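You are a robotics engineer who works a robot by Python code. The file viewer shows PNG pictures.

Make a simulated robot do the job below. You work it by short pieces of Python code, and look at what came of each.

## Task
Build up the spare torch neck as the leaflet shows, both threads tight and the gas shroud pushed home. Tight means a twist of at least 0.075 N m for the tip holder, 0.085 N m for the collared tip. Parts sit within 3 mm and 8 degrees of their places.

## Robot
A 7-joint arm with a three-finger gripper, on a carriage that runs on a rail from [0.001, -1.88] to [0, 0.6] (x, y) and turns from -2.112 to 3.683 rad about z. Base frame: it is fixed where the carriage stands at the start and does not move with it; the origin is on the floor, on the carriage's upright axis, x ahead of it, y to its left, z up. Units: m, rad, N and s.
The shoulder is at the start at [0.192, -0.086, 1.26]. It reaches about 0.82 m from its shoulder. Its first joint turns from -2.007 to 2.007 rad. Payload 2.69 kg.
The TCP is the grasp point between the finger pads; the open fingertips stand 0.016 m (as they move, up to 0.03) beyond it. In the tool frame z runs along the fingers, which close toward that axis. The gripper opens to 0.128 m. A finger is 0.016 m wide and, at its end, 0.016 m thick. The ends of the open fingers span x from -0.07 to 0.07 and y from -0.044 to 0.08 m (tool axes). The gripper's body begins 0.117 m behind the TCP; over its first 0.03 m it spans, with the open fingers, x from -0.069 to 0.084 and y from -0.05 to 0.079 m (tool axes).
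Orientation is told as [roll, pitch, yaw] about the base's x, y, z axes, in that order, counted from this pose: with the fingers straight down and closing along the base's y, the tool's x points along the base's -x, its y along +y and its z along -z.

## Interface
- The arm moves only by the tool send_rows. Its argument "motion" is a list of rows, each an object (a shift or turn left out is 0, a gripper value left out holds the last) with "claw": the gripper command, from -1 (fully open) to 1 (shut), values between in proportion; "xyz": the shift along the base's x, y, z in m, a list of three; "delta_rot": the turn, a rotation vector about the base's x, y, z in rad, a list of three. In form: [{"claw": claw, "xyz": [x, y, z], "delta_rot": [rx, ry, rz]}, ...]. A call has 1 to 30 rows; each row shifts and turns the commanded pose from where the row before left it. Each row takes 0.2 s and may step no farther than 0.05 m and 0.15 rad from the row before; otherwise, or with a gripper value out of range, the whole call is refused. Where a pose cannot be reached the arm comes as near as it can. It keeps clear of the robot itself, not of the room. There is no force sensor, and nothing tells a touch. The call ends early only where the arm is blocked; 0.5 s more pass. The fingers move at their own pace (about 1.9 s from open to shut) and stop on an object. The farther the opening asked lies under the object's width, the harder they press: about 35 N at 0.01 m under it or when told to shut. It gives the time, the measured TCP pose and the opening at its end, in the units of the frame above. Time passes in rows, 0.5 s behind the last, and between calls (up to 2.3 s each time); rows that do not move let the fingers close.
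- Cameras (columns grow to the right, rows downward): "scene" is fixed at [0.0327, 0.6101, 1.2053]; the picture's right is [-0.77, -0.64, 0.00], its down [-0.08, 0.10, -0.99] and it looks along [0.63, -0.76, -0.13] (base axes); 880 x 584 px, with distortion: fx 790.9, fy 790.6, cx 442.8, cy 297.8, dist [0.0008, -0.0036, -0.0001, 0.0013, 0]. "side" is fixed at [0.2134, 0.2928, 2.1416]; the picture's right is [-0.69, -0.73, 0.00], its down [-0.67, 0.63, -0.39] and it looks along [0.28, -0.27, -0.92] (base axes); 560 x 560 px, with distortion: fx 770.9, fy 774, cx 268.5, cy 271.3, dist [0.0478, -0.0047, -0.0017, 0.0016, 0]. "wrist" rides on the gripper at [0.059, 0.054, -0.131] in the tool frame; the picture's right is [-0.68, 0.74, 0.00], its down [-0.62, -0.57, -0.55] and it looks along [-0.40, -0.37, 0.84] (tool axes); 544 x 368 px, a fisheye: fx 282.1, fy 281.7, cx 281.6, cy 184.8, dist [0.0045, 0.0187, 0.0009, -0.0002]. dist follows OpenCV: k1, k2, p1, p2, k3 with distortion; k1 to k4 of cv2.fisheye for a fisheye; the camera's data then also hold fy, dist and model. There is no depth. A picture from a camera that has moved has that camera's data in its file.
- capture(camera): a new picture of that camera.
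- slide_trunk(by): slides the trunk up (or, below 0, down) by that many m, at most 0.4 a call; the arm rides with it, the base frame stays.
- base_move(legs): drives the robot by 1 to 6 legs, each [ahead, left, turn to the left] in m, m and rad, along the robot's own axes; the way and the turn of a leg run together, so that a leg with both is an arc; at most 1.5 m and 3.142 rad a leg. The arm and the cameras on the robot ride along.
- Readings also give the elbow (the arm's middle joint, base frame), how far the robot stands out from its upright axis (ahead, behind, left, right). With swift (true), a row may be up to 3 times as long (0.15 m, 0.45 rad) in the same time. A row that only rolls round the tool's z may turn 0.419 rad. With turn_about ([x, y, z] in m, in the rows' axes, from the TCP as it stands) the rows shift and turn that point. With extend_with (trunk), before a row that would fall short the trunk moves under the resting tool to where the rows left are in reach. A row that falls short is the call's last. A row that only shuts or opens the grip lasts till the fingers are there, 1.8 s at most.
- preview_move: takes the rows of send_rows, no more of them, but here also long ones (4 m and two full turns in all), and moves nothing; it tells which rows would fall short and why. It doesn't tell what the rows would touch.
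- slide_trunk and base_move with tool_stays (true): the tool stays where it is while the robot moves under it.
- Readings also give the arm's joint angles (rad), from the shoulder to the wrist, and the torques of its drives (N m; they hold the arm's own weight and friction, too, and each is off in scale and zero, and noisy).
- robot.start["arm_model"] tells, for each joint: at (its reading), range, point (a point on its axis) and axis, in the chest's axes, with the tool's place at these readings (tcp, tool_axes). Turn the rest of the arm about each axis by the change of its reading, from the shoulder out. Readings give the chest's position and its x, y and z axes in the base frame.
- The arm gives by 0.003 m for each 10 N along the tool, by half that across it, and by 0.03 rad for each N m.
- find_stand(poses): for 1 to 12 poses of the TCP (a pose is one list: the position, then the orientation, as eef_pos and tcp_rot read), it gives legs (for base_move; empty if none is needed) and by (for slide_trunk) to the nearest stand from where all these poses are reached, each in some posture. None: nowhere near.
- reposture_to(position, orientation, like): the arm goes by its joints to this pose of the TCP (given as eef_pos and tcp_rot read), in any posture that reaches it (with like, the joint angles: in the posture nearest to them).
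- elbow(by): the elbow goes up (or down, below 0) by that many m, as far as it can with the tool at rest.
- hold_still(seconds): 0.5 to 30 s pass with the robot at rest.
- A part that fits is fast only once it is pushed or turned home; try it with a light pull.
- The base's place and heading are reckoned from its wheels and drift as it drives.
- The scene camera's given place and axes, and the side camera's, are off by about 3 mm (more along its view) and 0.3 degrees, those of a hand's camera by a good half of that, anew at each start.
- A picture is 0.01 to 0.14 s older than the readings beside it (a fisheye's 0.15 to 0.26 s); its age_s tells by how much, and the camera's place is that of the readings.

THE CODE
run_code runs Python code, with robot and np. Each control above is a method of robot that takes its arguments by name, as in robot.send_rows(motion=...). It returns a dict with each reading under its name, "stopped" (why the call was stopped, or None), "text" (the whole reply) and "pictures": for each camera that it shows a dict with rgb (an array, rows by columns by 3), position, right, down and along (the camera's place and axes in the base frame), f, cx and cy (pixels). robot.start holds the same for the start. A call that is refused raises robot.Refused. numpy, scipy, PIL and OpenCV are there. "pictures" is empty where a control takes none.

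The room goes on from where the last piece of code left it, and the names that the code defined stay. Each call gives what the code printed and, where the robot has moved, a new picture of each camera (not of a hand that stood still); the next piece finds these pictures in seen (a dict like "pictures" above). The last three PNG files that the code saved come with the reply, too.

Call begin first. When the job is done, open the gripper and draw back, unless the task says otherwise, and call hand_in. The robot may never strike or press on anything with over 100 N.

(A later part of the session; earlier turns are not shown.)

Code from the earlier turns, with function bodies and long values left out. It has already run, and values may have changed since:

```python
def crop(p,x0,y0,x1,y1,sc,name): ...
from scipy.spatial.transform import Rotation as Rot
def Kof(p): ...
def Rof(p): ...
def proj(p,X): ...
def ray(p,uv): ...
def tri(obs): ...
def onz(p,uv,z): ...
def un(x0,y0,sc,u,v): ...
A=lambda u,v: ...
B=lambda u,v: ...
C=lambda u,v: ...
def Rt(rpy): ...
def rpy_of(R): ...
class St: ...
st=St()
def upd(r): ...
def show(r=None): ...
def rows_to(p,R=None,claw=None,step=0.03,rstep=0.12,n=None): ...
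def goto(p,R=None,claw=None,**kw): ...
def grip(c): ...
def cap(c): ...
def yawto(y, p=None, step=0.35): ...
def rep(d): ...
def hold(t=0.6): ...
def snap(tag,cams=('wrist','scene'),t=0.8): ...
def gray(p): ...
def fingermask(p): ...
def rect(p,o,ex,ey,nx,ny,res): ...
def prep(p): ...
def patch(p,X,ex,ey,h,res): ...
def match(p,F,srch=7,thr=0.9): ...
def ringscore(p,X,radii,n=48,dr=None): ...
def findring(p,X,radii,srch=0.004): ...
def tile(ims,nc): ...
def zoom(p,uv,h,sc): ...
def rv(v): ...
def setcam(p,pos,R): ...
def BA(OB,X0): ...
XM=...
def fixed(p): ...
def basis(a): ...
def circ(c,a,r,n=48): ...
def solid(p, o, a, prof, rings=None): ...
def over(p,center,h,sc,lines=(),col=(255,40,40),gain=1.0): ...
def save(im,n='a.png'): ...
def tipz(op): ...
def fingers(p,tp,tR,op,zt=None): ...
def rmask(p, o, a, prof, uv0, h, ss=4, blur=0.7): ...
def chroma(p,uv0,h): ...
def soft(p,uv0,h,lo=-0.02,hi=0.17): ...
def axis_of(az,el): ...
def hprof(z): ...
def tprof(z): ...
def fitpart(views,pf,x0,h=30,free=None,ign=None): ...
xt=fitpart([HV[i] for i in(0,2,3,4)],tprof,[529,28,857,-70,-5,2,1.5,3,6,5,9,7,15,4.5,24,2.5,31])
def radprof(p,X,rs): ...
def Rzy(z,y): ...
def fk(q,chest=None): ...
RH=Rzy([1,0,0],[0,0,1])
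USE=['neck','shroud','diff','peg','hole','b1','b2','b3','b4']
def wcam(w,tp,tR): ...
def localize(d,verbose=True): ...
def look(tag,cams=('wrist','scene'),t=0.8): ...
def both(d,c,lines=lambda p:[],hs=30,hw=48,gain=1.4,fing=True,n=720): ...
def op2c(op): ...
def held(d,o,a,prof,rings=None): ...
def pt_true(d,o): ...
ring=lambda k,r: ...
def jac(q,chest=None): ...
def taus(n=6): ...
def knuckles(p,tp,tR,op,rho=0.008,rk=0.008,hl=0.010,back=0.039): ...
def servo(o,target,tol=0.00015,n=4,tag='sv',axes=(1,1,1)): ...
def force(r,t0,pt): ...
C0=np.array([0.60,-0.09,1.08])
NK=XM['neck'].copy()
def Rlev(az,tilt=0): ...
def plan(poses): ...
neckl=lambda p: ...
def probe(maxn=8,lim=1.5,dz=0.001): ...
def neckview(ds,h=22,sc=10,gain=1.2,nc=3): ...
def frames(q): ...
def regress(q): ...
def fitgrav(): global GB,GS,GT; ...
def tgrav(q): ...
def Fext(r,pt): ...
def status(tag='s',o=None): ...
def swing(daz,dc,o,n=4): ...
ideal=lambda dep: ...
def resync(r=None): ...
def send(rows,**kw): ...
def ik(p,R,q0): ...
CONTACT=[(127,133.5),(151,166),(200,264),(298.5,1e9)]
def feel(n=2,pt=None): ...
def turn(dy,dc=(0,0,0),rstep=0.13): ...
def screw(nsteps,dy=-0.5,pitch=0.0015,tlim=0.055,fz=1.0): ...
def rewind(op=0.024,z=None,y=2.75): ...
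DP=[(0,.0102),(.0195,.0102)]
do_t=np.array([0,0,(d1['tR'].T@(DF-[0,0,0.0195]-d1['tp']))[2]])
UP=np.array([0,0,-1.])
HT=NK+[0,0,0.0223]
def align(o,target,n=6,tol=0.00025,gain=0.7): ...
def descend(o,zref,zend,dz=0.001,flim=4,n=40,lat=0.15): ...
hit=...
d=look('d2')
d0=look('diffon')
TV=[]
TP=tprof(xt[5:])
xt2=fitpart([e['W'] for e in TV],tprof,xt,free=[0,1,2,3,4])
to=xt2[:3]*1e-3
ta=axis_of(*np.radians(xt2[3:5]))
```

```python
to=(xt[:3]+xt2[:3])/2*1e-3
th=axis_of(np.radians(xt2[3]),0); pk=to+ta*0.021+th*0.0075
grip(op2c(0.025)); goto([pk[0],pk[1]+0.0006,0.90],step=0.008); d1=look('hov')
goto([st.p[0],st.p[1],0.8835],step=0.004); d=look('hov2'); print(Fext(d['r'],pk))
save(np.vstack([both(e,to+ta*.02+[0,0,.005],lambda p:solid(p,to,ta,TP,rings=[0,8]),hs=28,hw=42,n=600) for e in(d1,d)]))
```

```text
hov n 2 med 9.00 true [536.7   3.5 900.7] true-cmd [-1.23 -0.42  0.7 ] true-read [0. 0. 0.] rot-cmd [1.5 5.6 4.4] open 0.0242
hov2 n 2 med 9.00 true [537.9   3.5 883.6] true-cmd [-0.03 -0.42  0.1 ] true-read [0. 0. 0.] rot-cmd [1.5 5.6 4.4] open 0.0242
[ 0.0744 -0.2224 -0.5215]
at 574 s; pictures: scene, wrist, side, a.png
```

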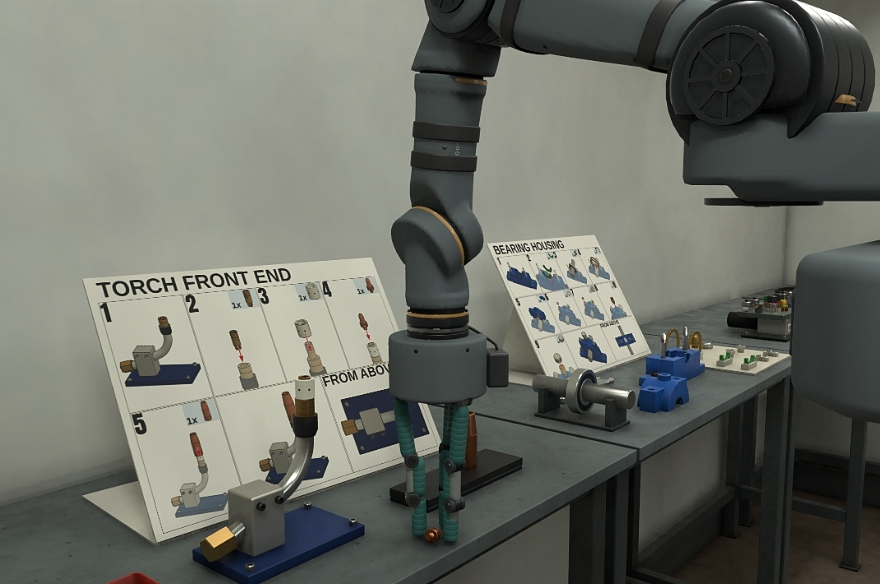

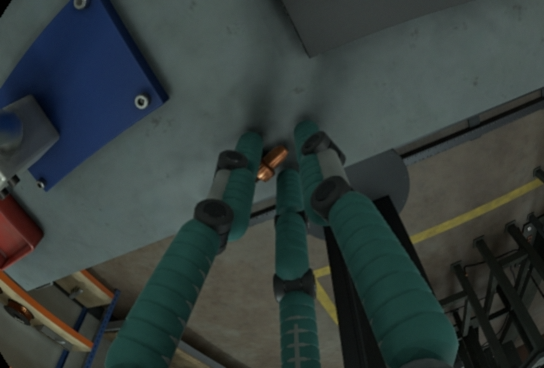

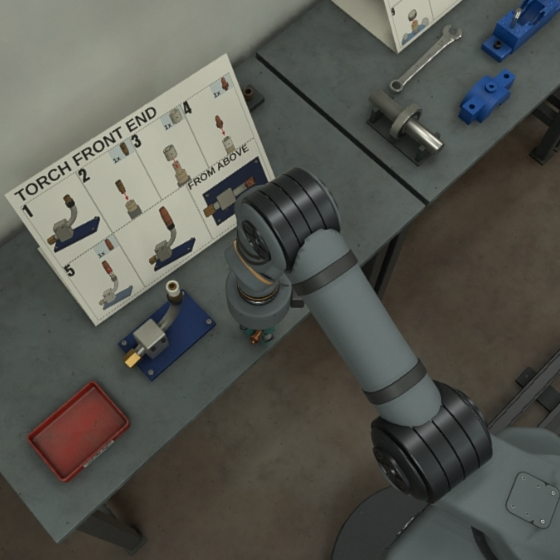

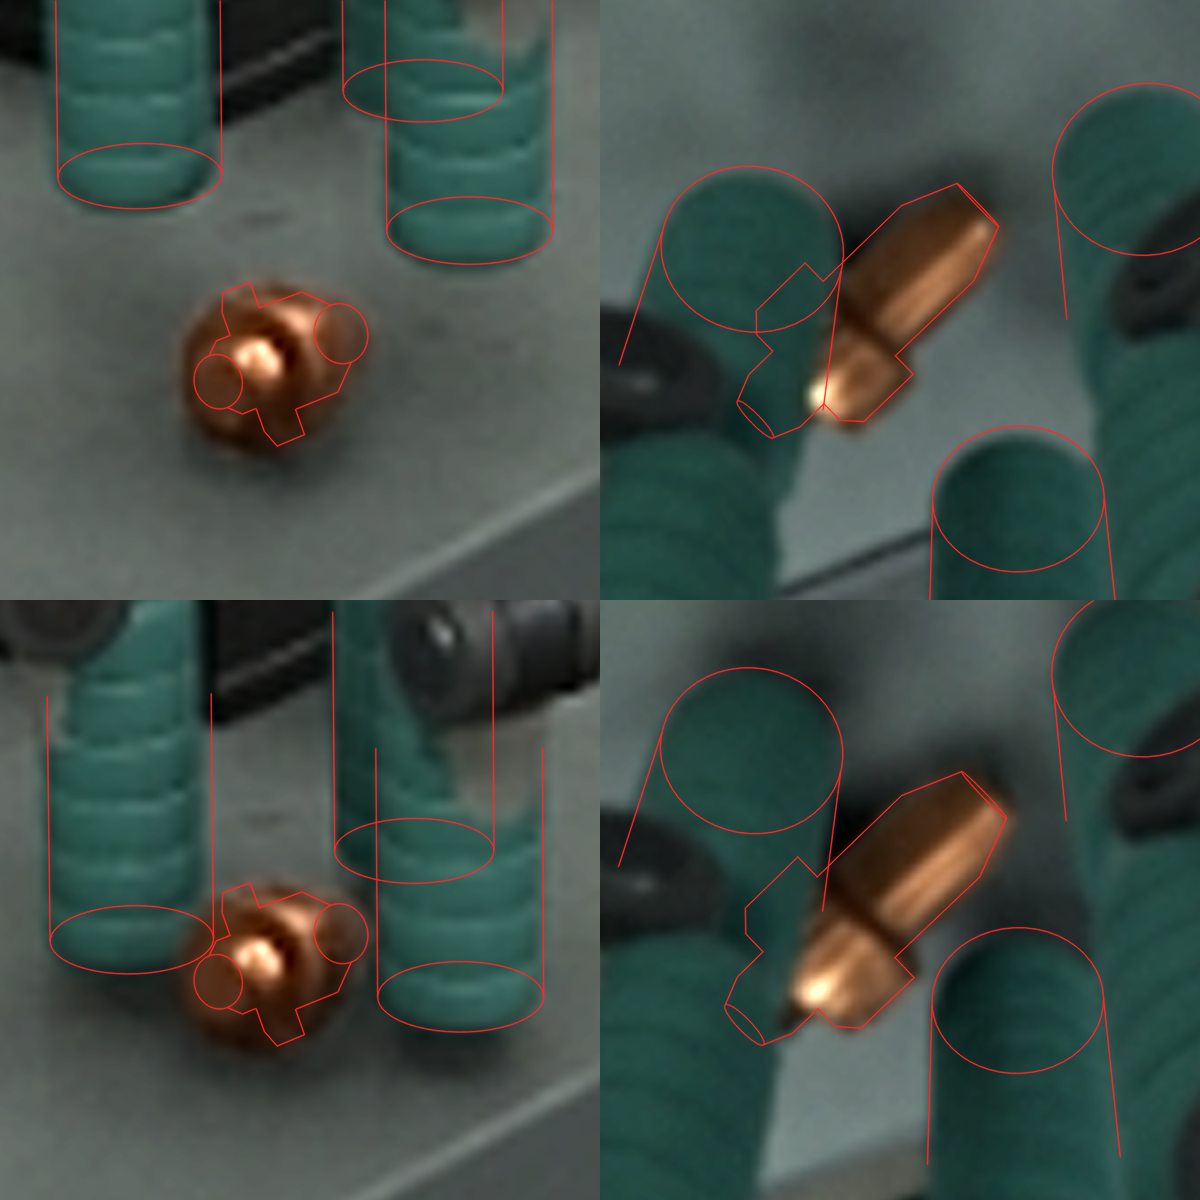

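```python
goto([st.p[0],st.p[1],0.8795],step=0.0015); r=hold(0.5); print(Fext(r,pk),r['eef_pos'])
CONTACT.append((st.r['time_s'],1e9))
grip(op2c(0.018)); grip(op2c(0.011)); print(st.r['opening']); grip(op2c(0.006)); d1=look('pinch')
to_t=d1['tR'].T@(to-d1['tp']); ta_t=d1['tR'].T@ta; print(to_t,ta_t)
goto(st.p+[0,0,0.010],step=0.002); d=look('lift')
save(np.vstack([both(e,pt_true(e,to_t+ta_t*.018),held(e,to_t,ta_t,TP,[0,4,5,8]),hs=28,hw=42,n=600,fing=False) for e in(d1,d)]))
```

```text
[ 0.2541  0.1725 -0.3295] [0.5374, 0.0044, 0.8806]
0.0128
pinch n 2 med 9.00 true [537.4   4.5 880.5] true-cmd [-0.53  0.58  1.  ] true-read [0. 0. 0.] rot-cmd [1.5 5.6 4.4] open 0.0121
[ 0.0005 -0.0266  0.0198] [-0.0053  0.9723  0.2338]
lift n 2 med 9.00 true [536.7   5.  888.8] true-cmd [-1.23  1.08 -0.7 ] true-read [0. 0. 0.] rot-cmd [1.5 5.6 4.4] open 0.0121
at 586 s; pictures: scene, wrist, side, a.png
```

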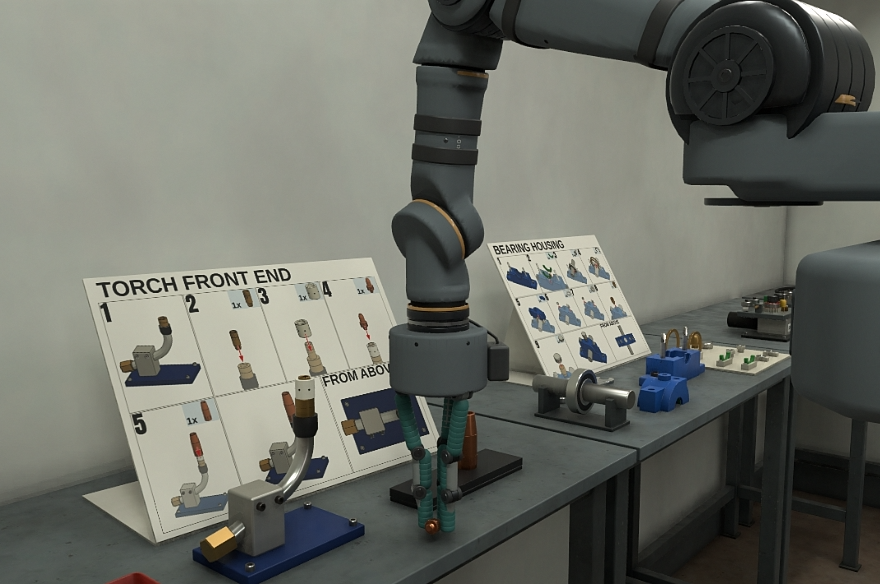

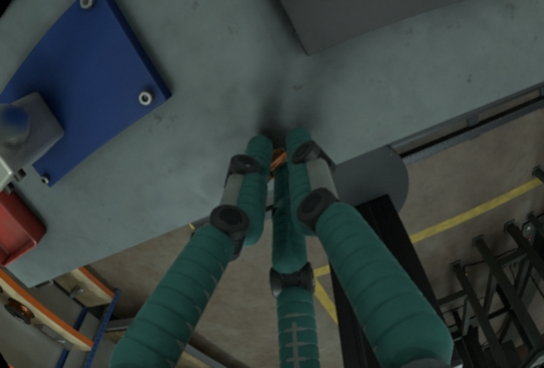

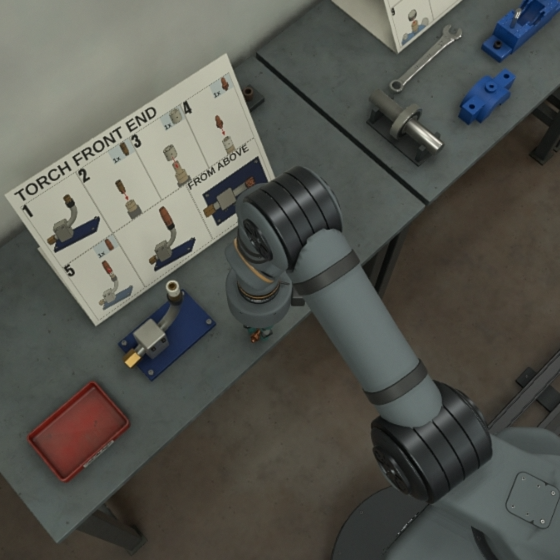

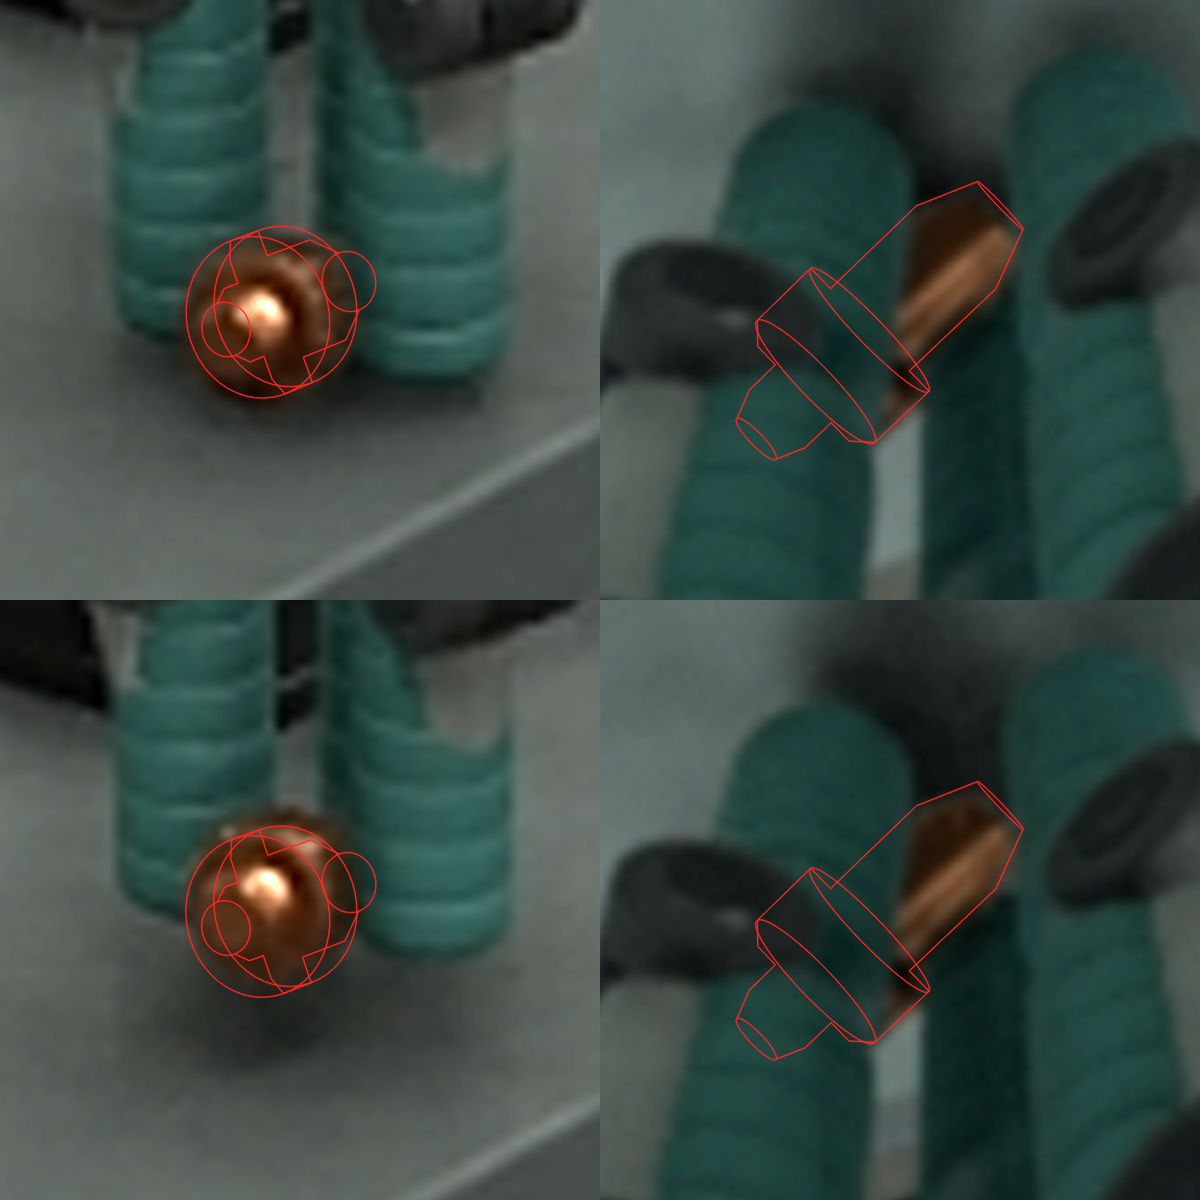

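```python
CONTACT[-1]=(CONTACT[-1][0],CONTACT[-1][0]+0.1)
goto([0.55,0.0,0.93],step=0.008); goto([0.565,-0.02,0.99],step=0.012); goto([0.585,-0.07,1.0],step=0.015); yawto(-np.pi/2,step=0.2); show()
st.R=Rt([0,0,-np.pi/2]) if Rot.from_matrix(st.R@Rt([0,0,-np.pi/2]).T).magnitude()<1e-3 else st.R
rows=[{'delta_rot':[0,-np.pi/36,0]}]*18
pv=robot.preview_move(motion=rows)['text']; print(pv); assert 'every row' in pv
send(rows); show()
IH=[]
for az in(0,35):
    R=Rlev(az); goto(C0-R@to_t,R,step=0.015,rstep=0.08); d=look('ih%d'%az); IH.append(d); print(d['r']['joint angles'])
save(tile([over(e['S'],pt_true(e,to_t+[0,.012,0]),20,12,held(e,to_t,ta_t,TP,[0,8])(e['S']),gain=1.2) for e in IH]+[over(e['S'],pt_true(e,to_t+[0,.012,0]),20,12,gain=1.2) for e in IH],2))
```

```text
t 594.4 pos [0.5845, -0.0705, 0.9992] rot [-0.001, -0.008, -1.571] open 0.0121 
 q [0.005, 0.173, 0.768, 1.836, -0.176, 0.623, 1.248] tau [0.39, 0.47, -13.67, -2.45, 0.08, 0.01, -0.06] cmd [ 0.585 -0.07   1.   ] [ 0.      0.     -1.5708]
every row is in reach
t 599.0 pos [0.5864, -0.0704, 0.9985] rot [1.564, -0.001, -1.578] open 0.0121 
 q [1.7, -2.016, 1.527, 1.808, 1.091, -2.176, 2.395] tau [1.01, -0.6, -14.44, -1.29, 0.14, -1.48, 0.03] cmd [ 0.585 -0.07   1.   ] [ 1.5708  0.     -1.5708]
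ih0 n 56 med 0.08 true [ 579.14  -90.79 1106.32] true-cmd [-1.08 -0.33 -0.24] true-read [-1.16 -1.19  0.52] rot-cmd [ 1.4  3.8 -6.5] open 0.0121
[1.721, -1.967, 1.223, 2.114, 1.026, -2.187, 2.391]
ih35 n 48 med 0.10 true [ 583.88 -102.05 1107.16] true-cmd [-0.17 -0.33  0.6 ] true-read [-0.82  0.05  0.36] rot-cmd [-2.7  1.3 -6.1] open 0.0121
[1.51, -1.157, 1.225, 1.979, -0.318, -1.96, 2.159]
at 606 s; pictures: scene, wrist, side, a.png
```

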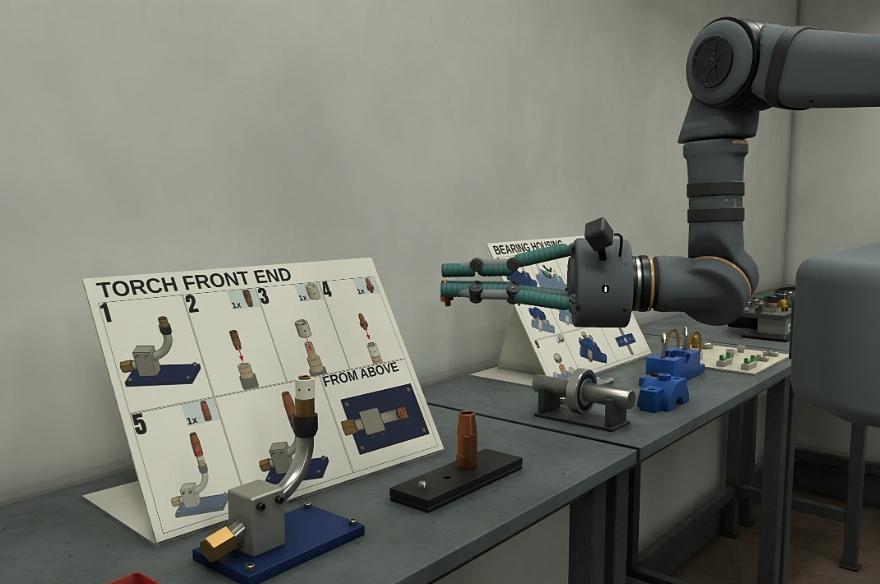

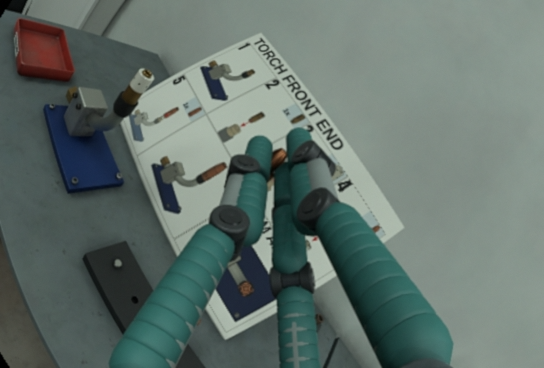

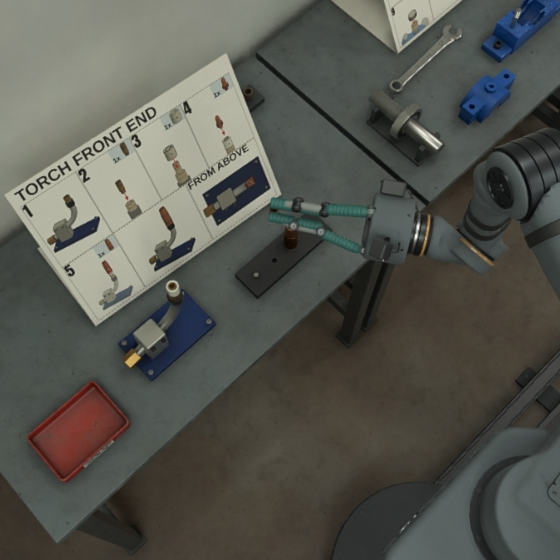

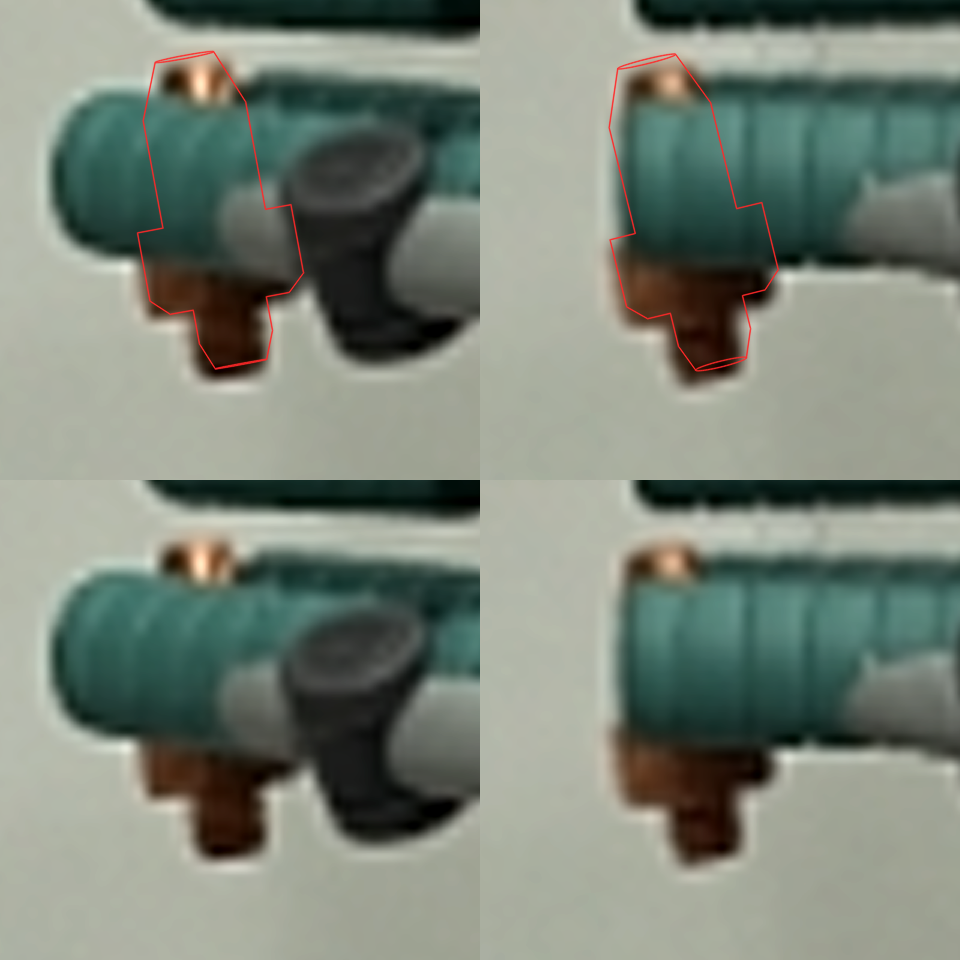

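```python
to_t=np.array([0.0002,-0.0278,0.0207]); ta_t=np.array([0,np.cos(np.radians(9.3)),np.sin(np.radians(9.3))])
TP=[(s_*1e-3,r*1e-3) for s_,r in[(0,2.8),(0.8,3.4),(6.2,3.4),(6.21,6.3),(7.5,7.5),(14.5,7.5),(14.51,4.9),(25,4.9),(30.4,2.9)]]
HO=XM['hole']; R=Rlev(0,1.5)
goto([0.59,-0.095,1.05],Rlev(0),step=0.012,rstep=0.07)
goto(HO+[0.0006,0.0003,0.09]-R@to_t,R,step=0.012); goto(HO+[0.0006,0.0003,0.02]-R@to_t,step=0.01); goto(HO+[0.0006,0.0003,0.004]-R@to_t,step=0.003)
d=align(to_t,HO+[0.0,0,0.003],n=3,tol=0.0004); show(); fitgrav(); print(Fext(d['r'],HO))
save(both(d,pt_true(d,to_t+[0,.008,0]),lambda p:held(d,to_t,ta_t,TP,[0,8])(p)+ring('hole',.0044),hs=26,hw=42,gain=1.8,fing=False))
```

```text
err [ 0.01  0.57 -1.18] tilt [999.6  -5.7]
  err [-0.1   0.62 -0.11] tilt [999.6  -5.5]
  err [-0.13  0.59 -0.1 ] tilt [999.6  -5.7]
t 619.9 pos [0.597, -0.1049, 0.8966] rot [1.543, -0.003, -1.576] open 0.0121 
 q [1.445, -1.665, 1.911, 1.454, 1.007, -2.199, 2.393] tau [0.14, 0.25, -12.8, -1.36, 0.15, -1.3, 0.0] cmd [ 0.5956 -0.1033  0.8973] [ 1.5446  0.     -1.5708]
218 resid sd [0.2038 0.2359 0.1887 0.1506 0.0788 0.0626 0.0288] [1.     1.     0.9314 0.6956 1.2225 1.0148 0.9996] [ 0.2305  0.3111  0.612   0.3183  0.0096  0.0731 -0.006 ]
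[-0.2172 -0.0644  0.26  ]
at 620 s; pictures: scene, wrist, side, a.png
```

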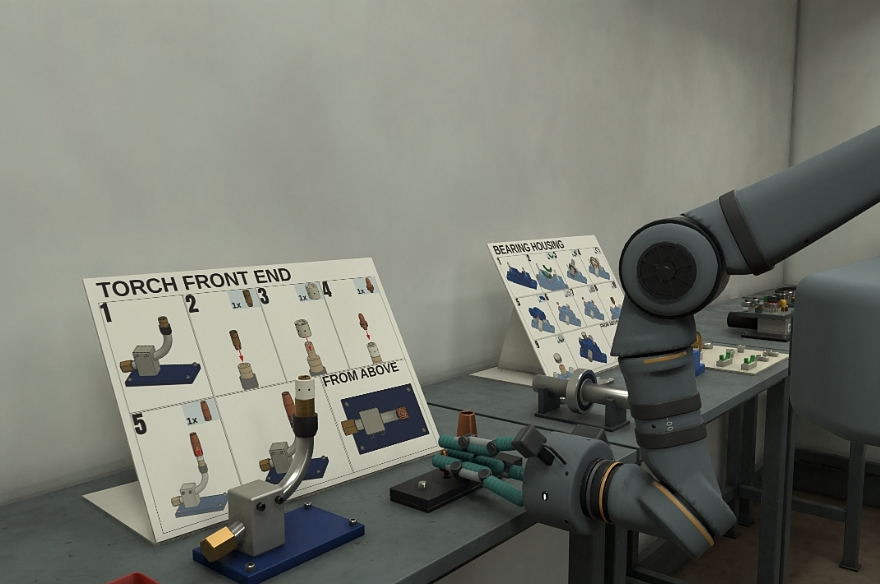

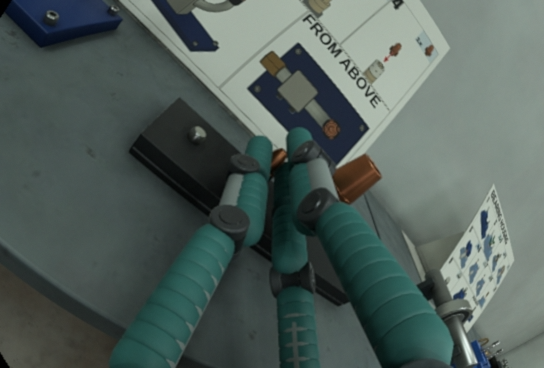

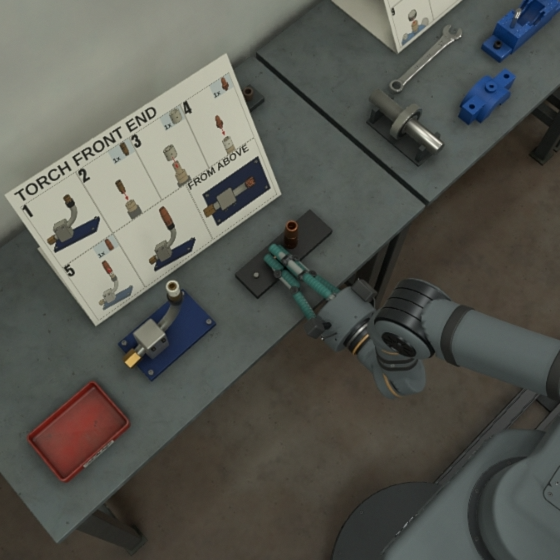

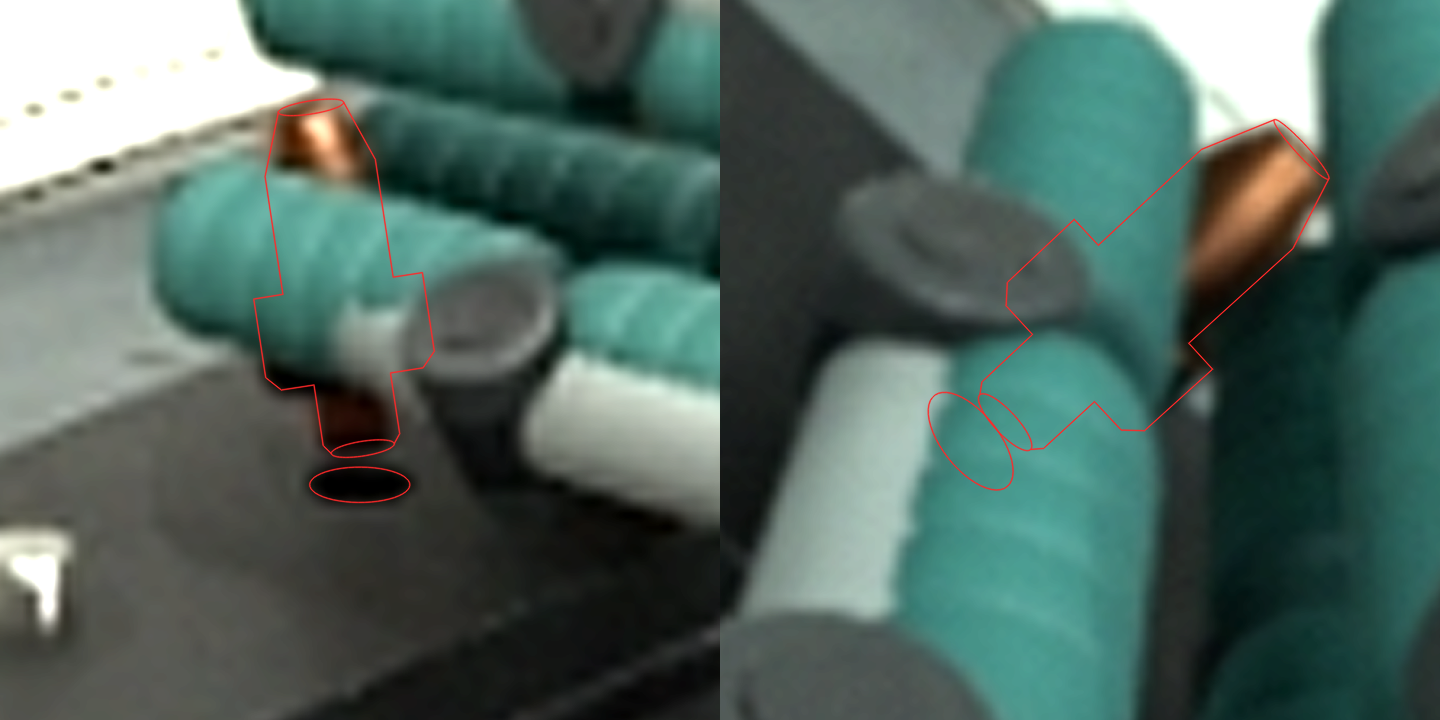

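```python
CONTACT.append((st.r['time_s'],1e9))
goto(st.p+[0,0.0002,-0.002],n=3)
for i in range(6):
    goto(st.p+[-0.00015 if i>0 else 0,0,-0.001],n=2); d=localize(snap('pr',t=0.5),verbose=False); F=Fext(d['r'],HO); e=(pt_true(d,to_t)-HO)*1e3
    print('stub-hole',e.round(2),'F',F.round(1))
    if F[2]>2 or np.linalg.norm(F)>4 or e[2]<-3.9: break
save(both(d,pt_true(d,to_t+[0,.012,0]),lambda p:held(d,to_t,ta_t,TP,[0,8])(p)+ring('hole',.0044),hs=26,hw=42,gain=1.8,fing=False))
```

```text
stub-hole [0.27 0.86 0.2 ] F [ 0.3  0.  -0.2]
stub-hole [ 0.16  0.74 -1.26] F [-0.8 -0.3  0.4]
stub-hole [ 0.17  0.74 -1.31] F [-0.5 -0.4  0.2]
stub-hole [-0.32  0.48 -3.07] F [0.1 0.1 0.1]
stub-hole [-0.45  0.78 -4.  ] F [ 0.3 -0.1 -0.1]
at 632 s; pictures: scene, wrist, side, a.png
```

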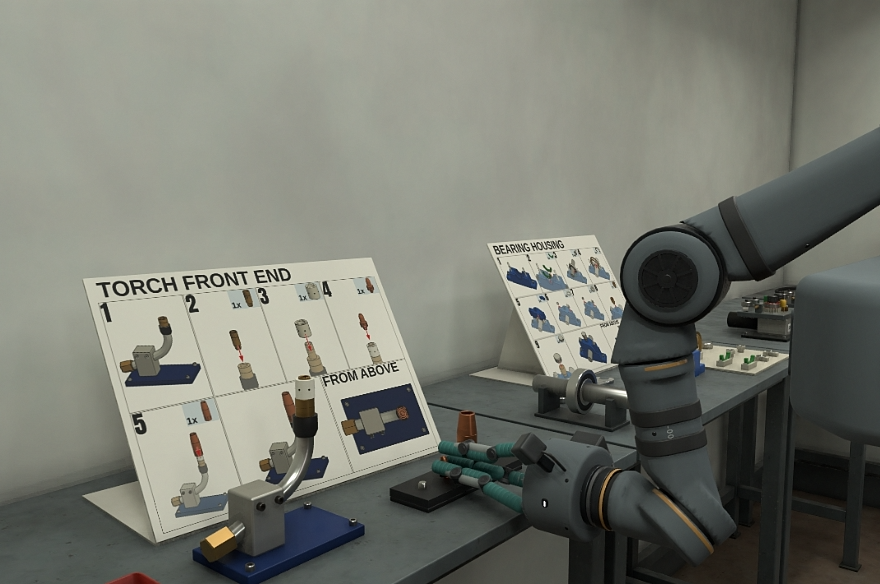

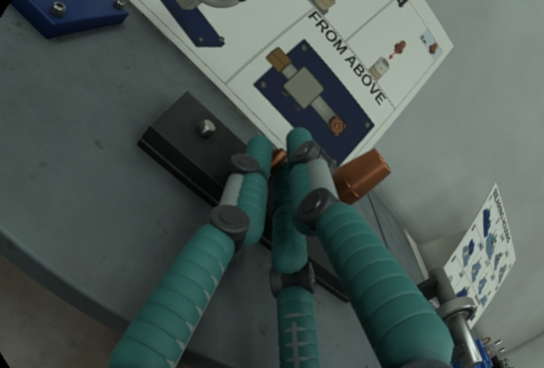

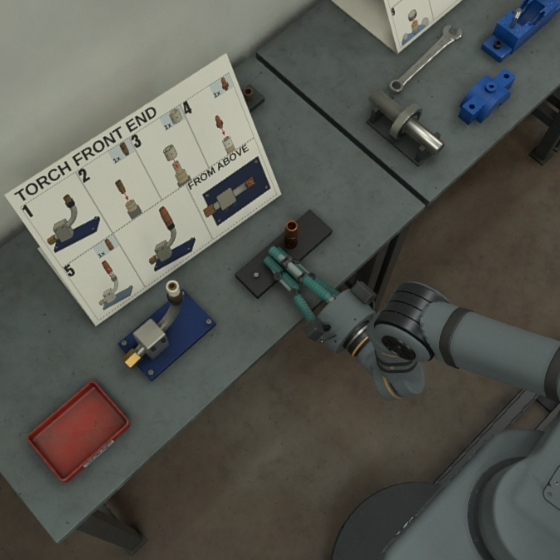

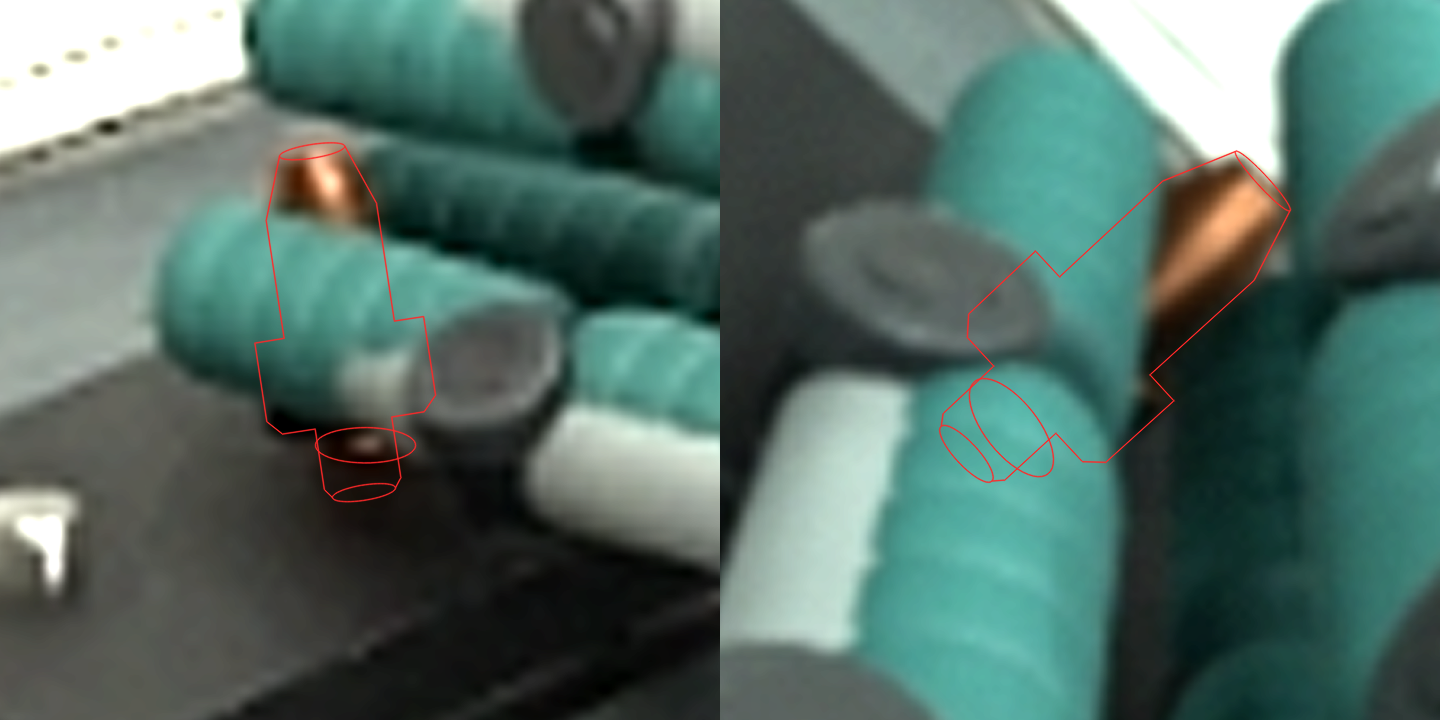

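```python
goto(st.p+[-0.0025,-0.0003,-0.0002],n=6); d1=localize(snap('pr',t=0.5),verbose=False); print((pt_true(d1,to_t)-HO)*1e3,Fext(d1['r'],HO))
grip(op2c(0.0155)); d2=localize(snap('o1'),verbose=False); print(d2['open'],Fext(d2['r'],HO))
goto(st.p+[0,0,0.003],n=3); grip(op2c(0.024)); goto(st.p+[0,0,0.004],n=2); d=look('o2')
upt=lambda p:solid(p,HO-[0,0,.0062],[0,0,1],TP,[5,8])
save(tile([over(e['S'],HO+[0,0,.012],24,10,upt(e['S']),gain=1.7) for e in(d1,d2,d)]+[over(e['W'],HO+[0,0,.015],40,6,upt(e['W']),gain=1.7) for e in(d1,d2,d)],3))
```

```text
[-1.9367  0.361  -3.9523] [ 2.0043 -0.2188  0.8183]
0.0155 [-0.3554  0.0245  0.2658]
o2 n 31 med 0.07 true [ 592.64 -104.02  896.23] true-cmd [ 0.13 -0.59 -0.87] true-read [ 0.24  1.08 -0.87] rot-cmd [-0.1  0.3 -5.2] open 0.0241
at 641 s; pictures: scene, wrist, side, a.png
```

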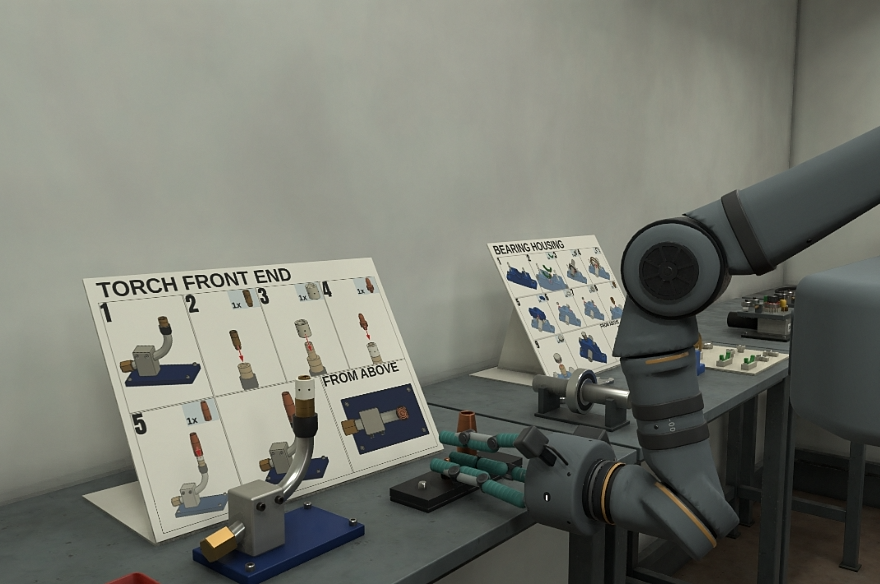

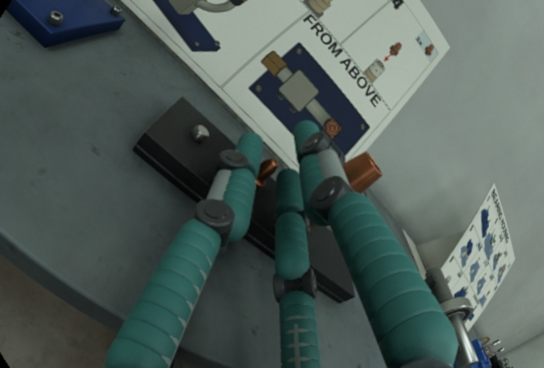

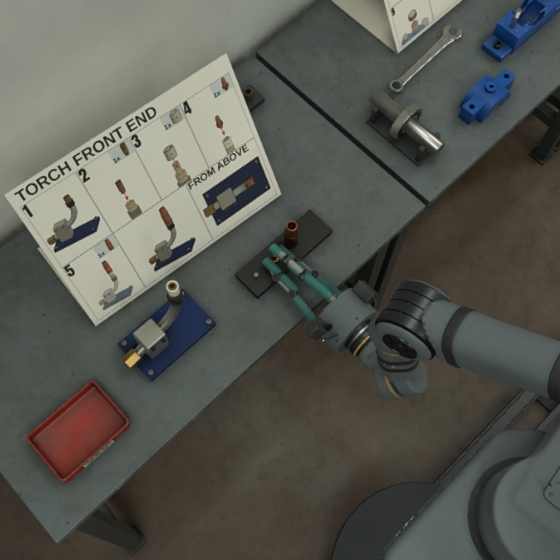

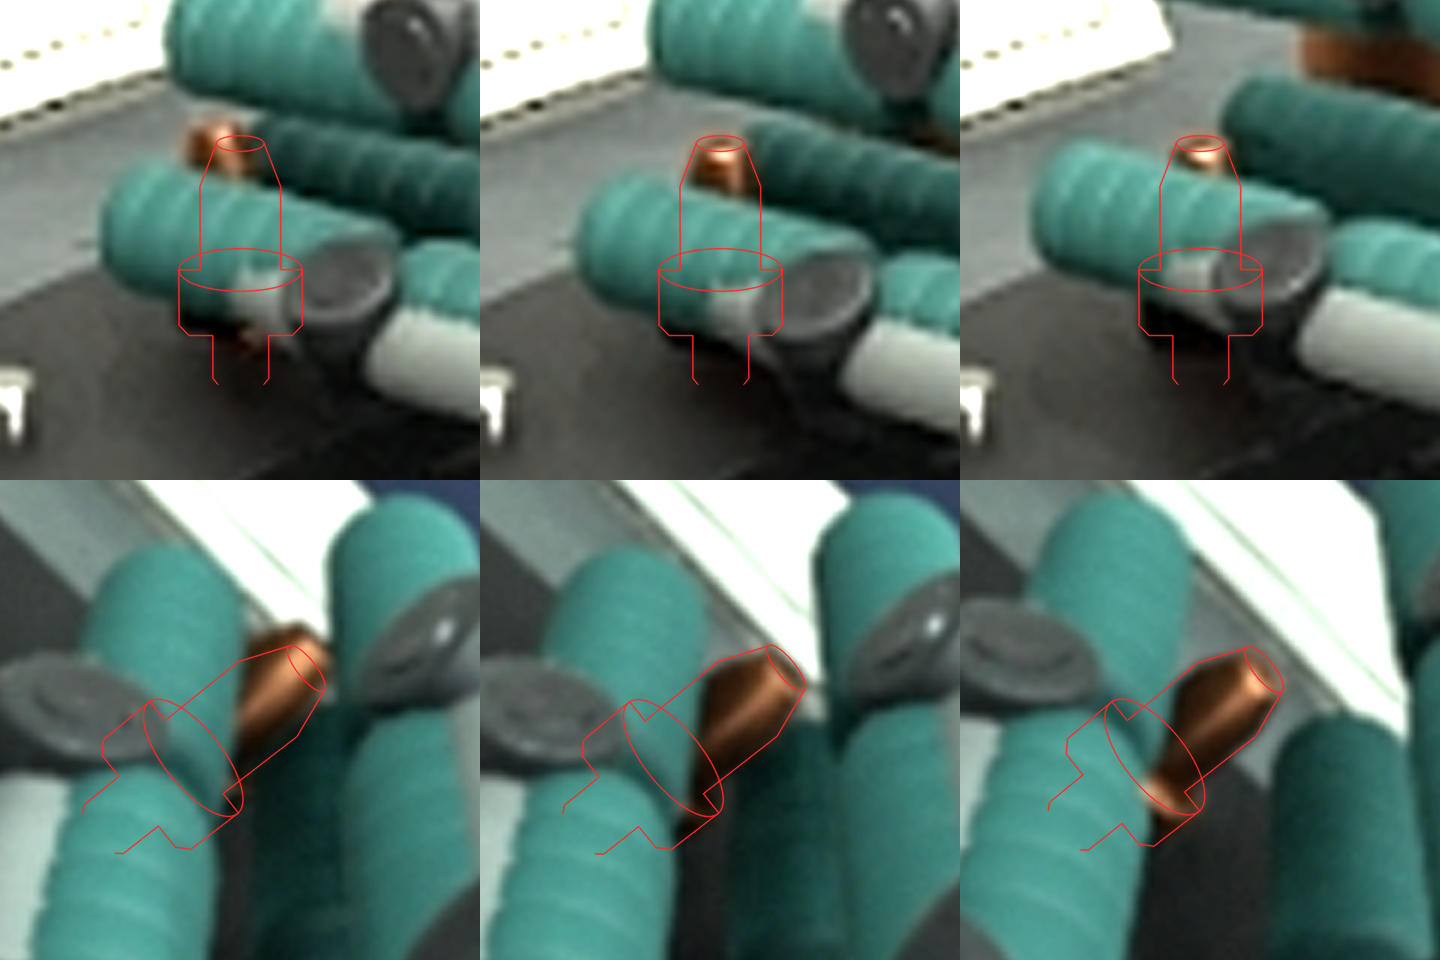

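```python
goto(st.p+[0,0,0.03],step=0.005); CONTACT[-1]=(CONTACT[-1][0],st.r['time_s']-1); goto([0.585,-0.10,0.97],step=0.012); goto([0.56,-0.06,1.01],RH,step=0.015)
rows=[{'delta_rot':[0,np.pi/36,0]}]*18
pv=robot.preview_move(motion=rows)['text']; print(pv); assert 'every row' in pv
send(rows); st.yaw=-np.pi/2; show()
yawto(0); goto([HO[0],HO[1],1.0],step=0.015); grip(op2c(0.027)); goto([HO[0],HO[1],0.93],step=0.01); d=look('overtip'); show()
save(both(d,HO+[0,0,.015],upt,hs=36,hw=48,gain=1.6))
```

```text
every row is in reach
t 649.9 pos [0.5607, -0.0598, 1.0094] rot [0.0, -0.003, -1.568] open 0.0241 
 q [-0.045, 0.236, 0.668, 1.965, -0.161, 0.59, 1.236] tau [0.05, 0.3, -12.32, -2.55, -0.14, -0.02, 0.04] cmd [ 0.56 -0.06  1.01] [ 0.      0.     -1.5708]
overtip n 16 med 0.07 true [ 614.82 -104.56  929.77] true-cmd [-0.22 -0.29 -0.23] true-read [ 0.62  0.44 -0.13] rot-cmd [-4.9 -3.1  5. ] open 0.0272
t 656.1 pos [0.6142, -0.105, 0.9299] rot [-0.005, -0.003, 0.006] open 0.0272 
 q [0.23, -0.063, 1.028, 1.614, -0.155, 0.574, -0.312] tau [0.03, 0.3, -14.93, -2.7, 0.04, 0.11, -0.01] cmd [ 0.615  -0.1043  0.93  ] [0. 0. 0.]
at 656 s; pictures: scene, wrist, side, a.png
```

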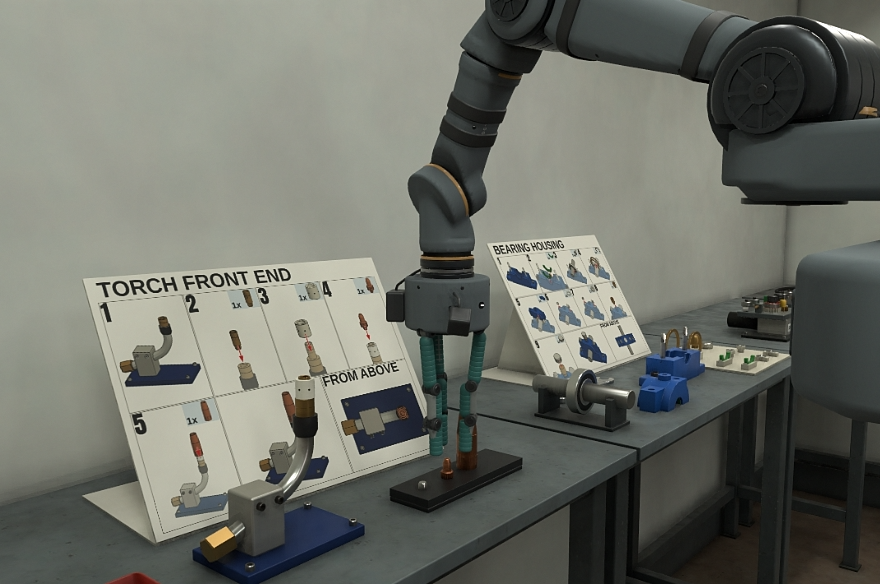

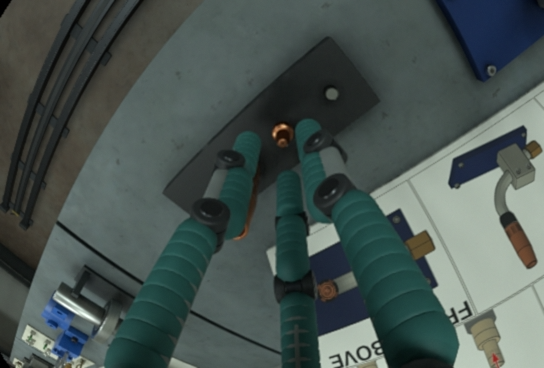

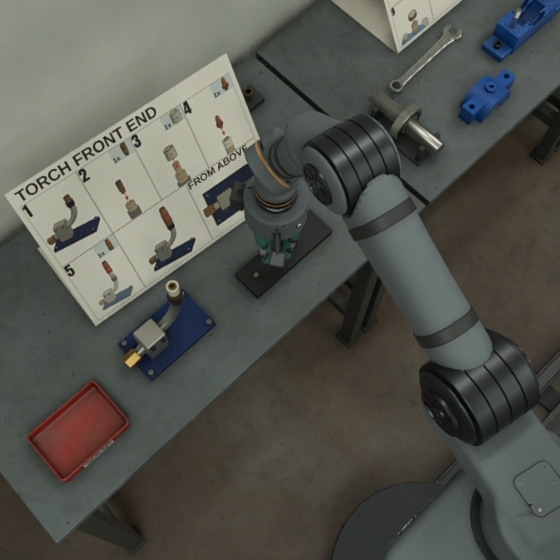

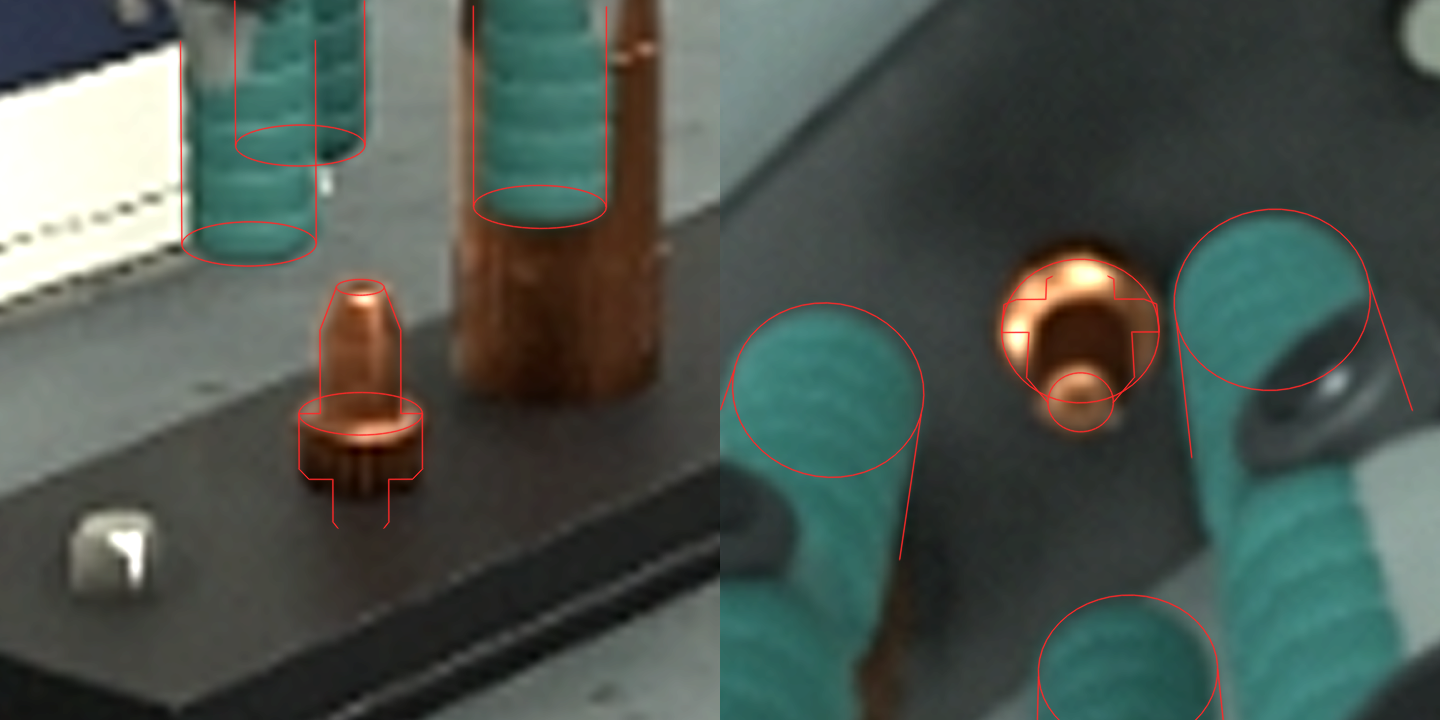

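```python
USE.remove('hole')
goto([HO[0]+0.0001,HO[1]+0.0002,0.899],step=0.005); grip(op2c(0.021)); goto([st.p[0],st.p[1],0.8952],step=0.0015); d0=look('attip'); print(Fext(d0['r'],HO))
CONTACT.append((st.r['time_s'],1e9))
grip(op2c(0.0175)); grip(op2c(0.010)); d1=look('griptip')
tc_t=np.array([0,0,(d1['tR'].T@(HO-[0,0,0.0062]-d1['tp']))[2]]); print(tc_t)
goto(st.p+[0,0,0.012],step=0.002); CONTACT[-1]=(CONTACT[-1][0],st.r['time_s']); goto(st.p+[0,0,0.04],step=0.008); d=look('lifttip')
save(np.vstack([both(e,pt_true(e,tc_t)+[0,0,.012],held(e,tc_t,UP,TP,[0,5,8]),hs=24,hw=36,n=600,fing=False,gain=1.6) for e in(d1,d)]))
```

```text
attip n 8 med 0.12 true [ 615.4  -104.17  895.37] true-cmd [ 0.27 -0.11  0.17] true-read [ 0.4   0.43 -0.63] rot-cmd [-3.6 -1.2  5.1] open 0.0214
[-0.011   0.0375  0.0171]
griptip n 8 med 0.14 true [ 615.4  -104.18  895.29] true-cmd [ 0.27 -0.12  0.09] true-read [ 0.4   0.42 -0.61] rot-cmd [-3.6 -1.1  5.2] open 0.0146
[0.     0.     0.0359]
lifttip n 21 med 0.06 true [ 615.24 -104.59  947.02] true-cmd [ 0.1  -0.52 -0.18] true-read [-0.06  0.21  0.52] rot-cmd [-4.  -1.2  5.3] open 0.0146
at 666 s; pictures: scene, wrist, side, a.png
```

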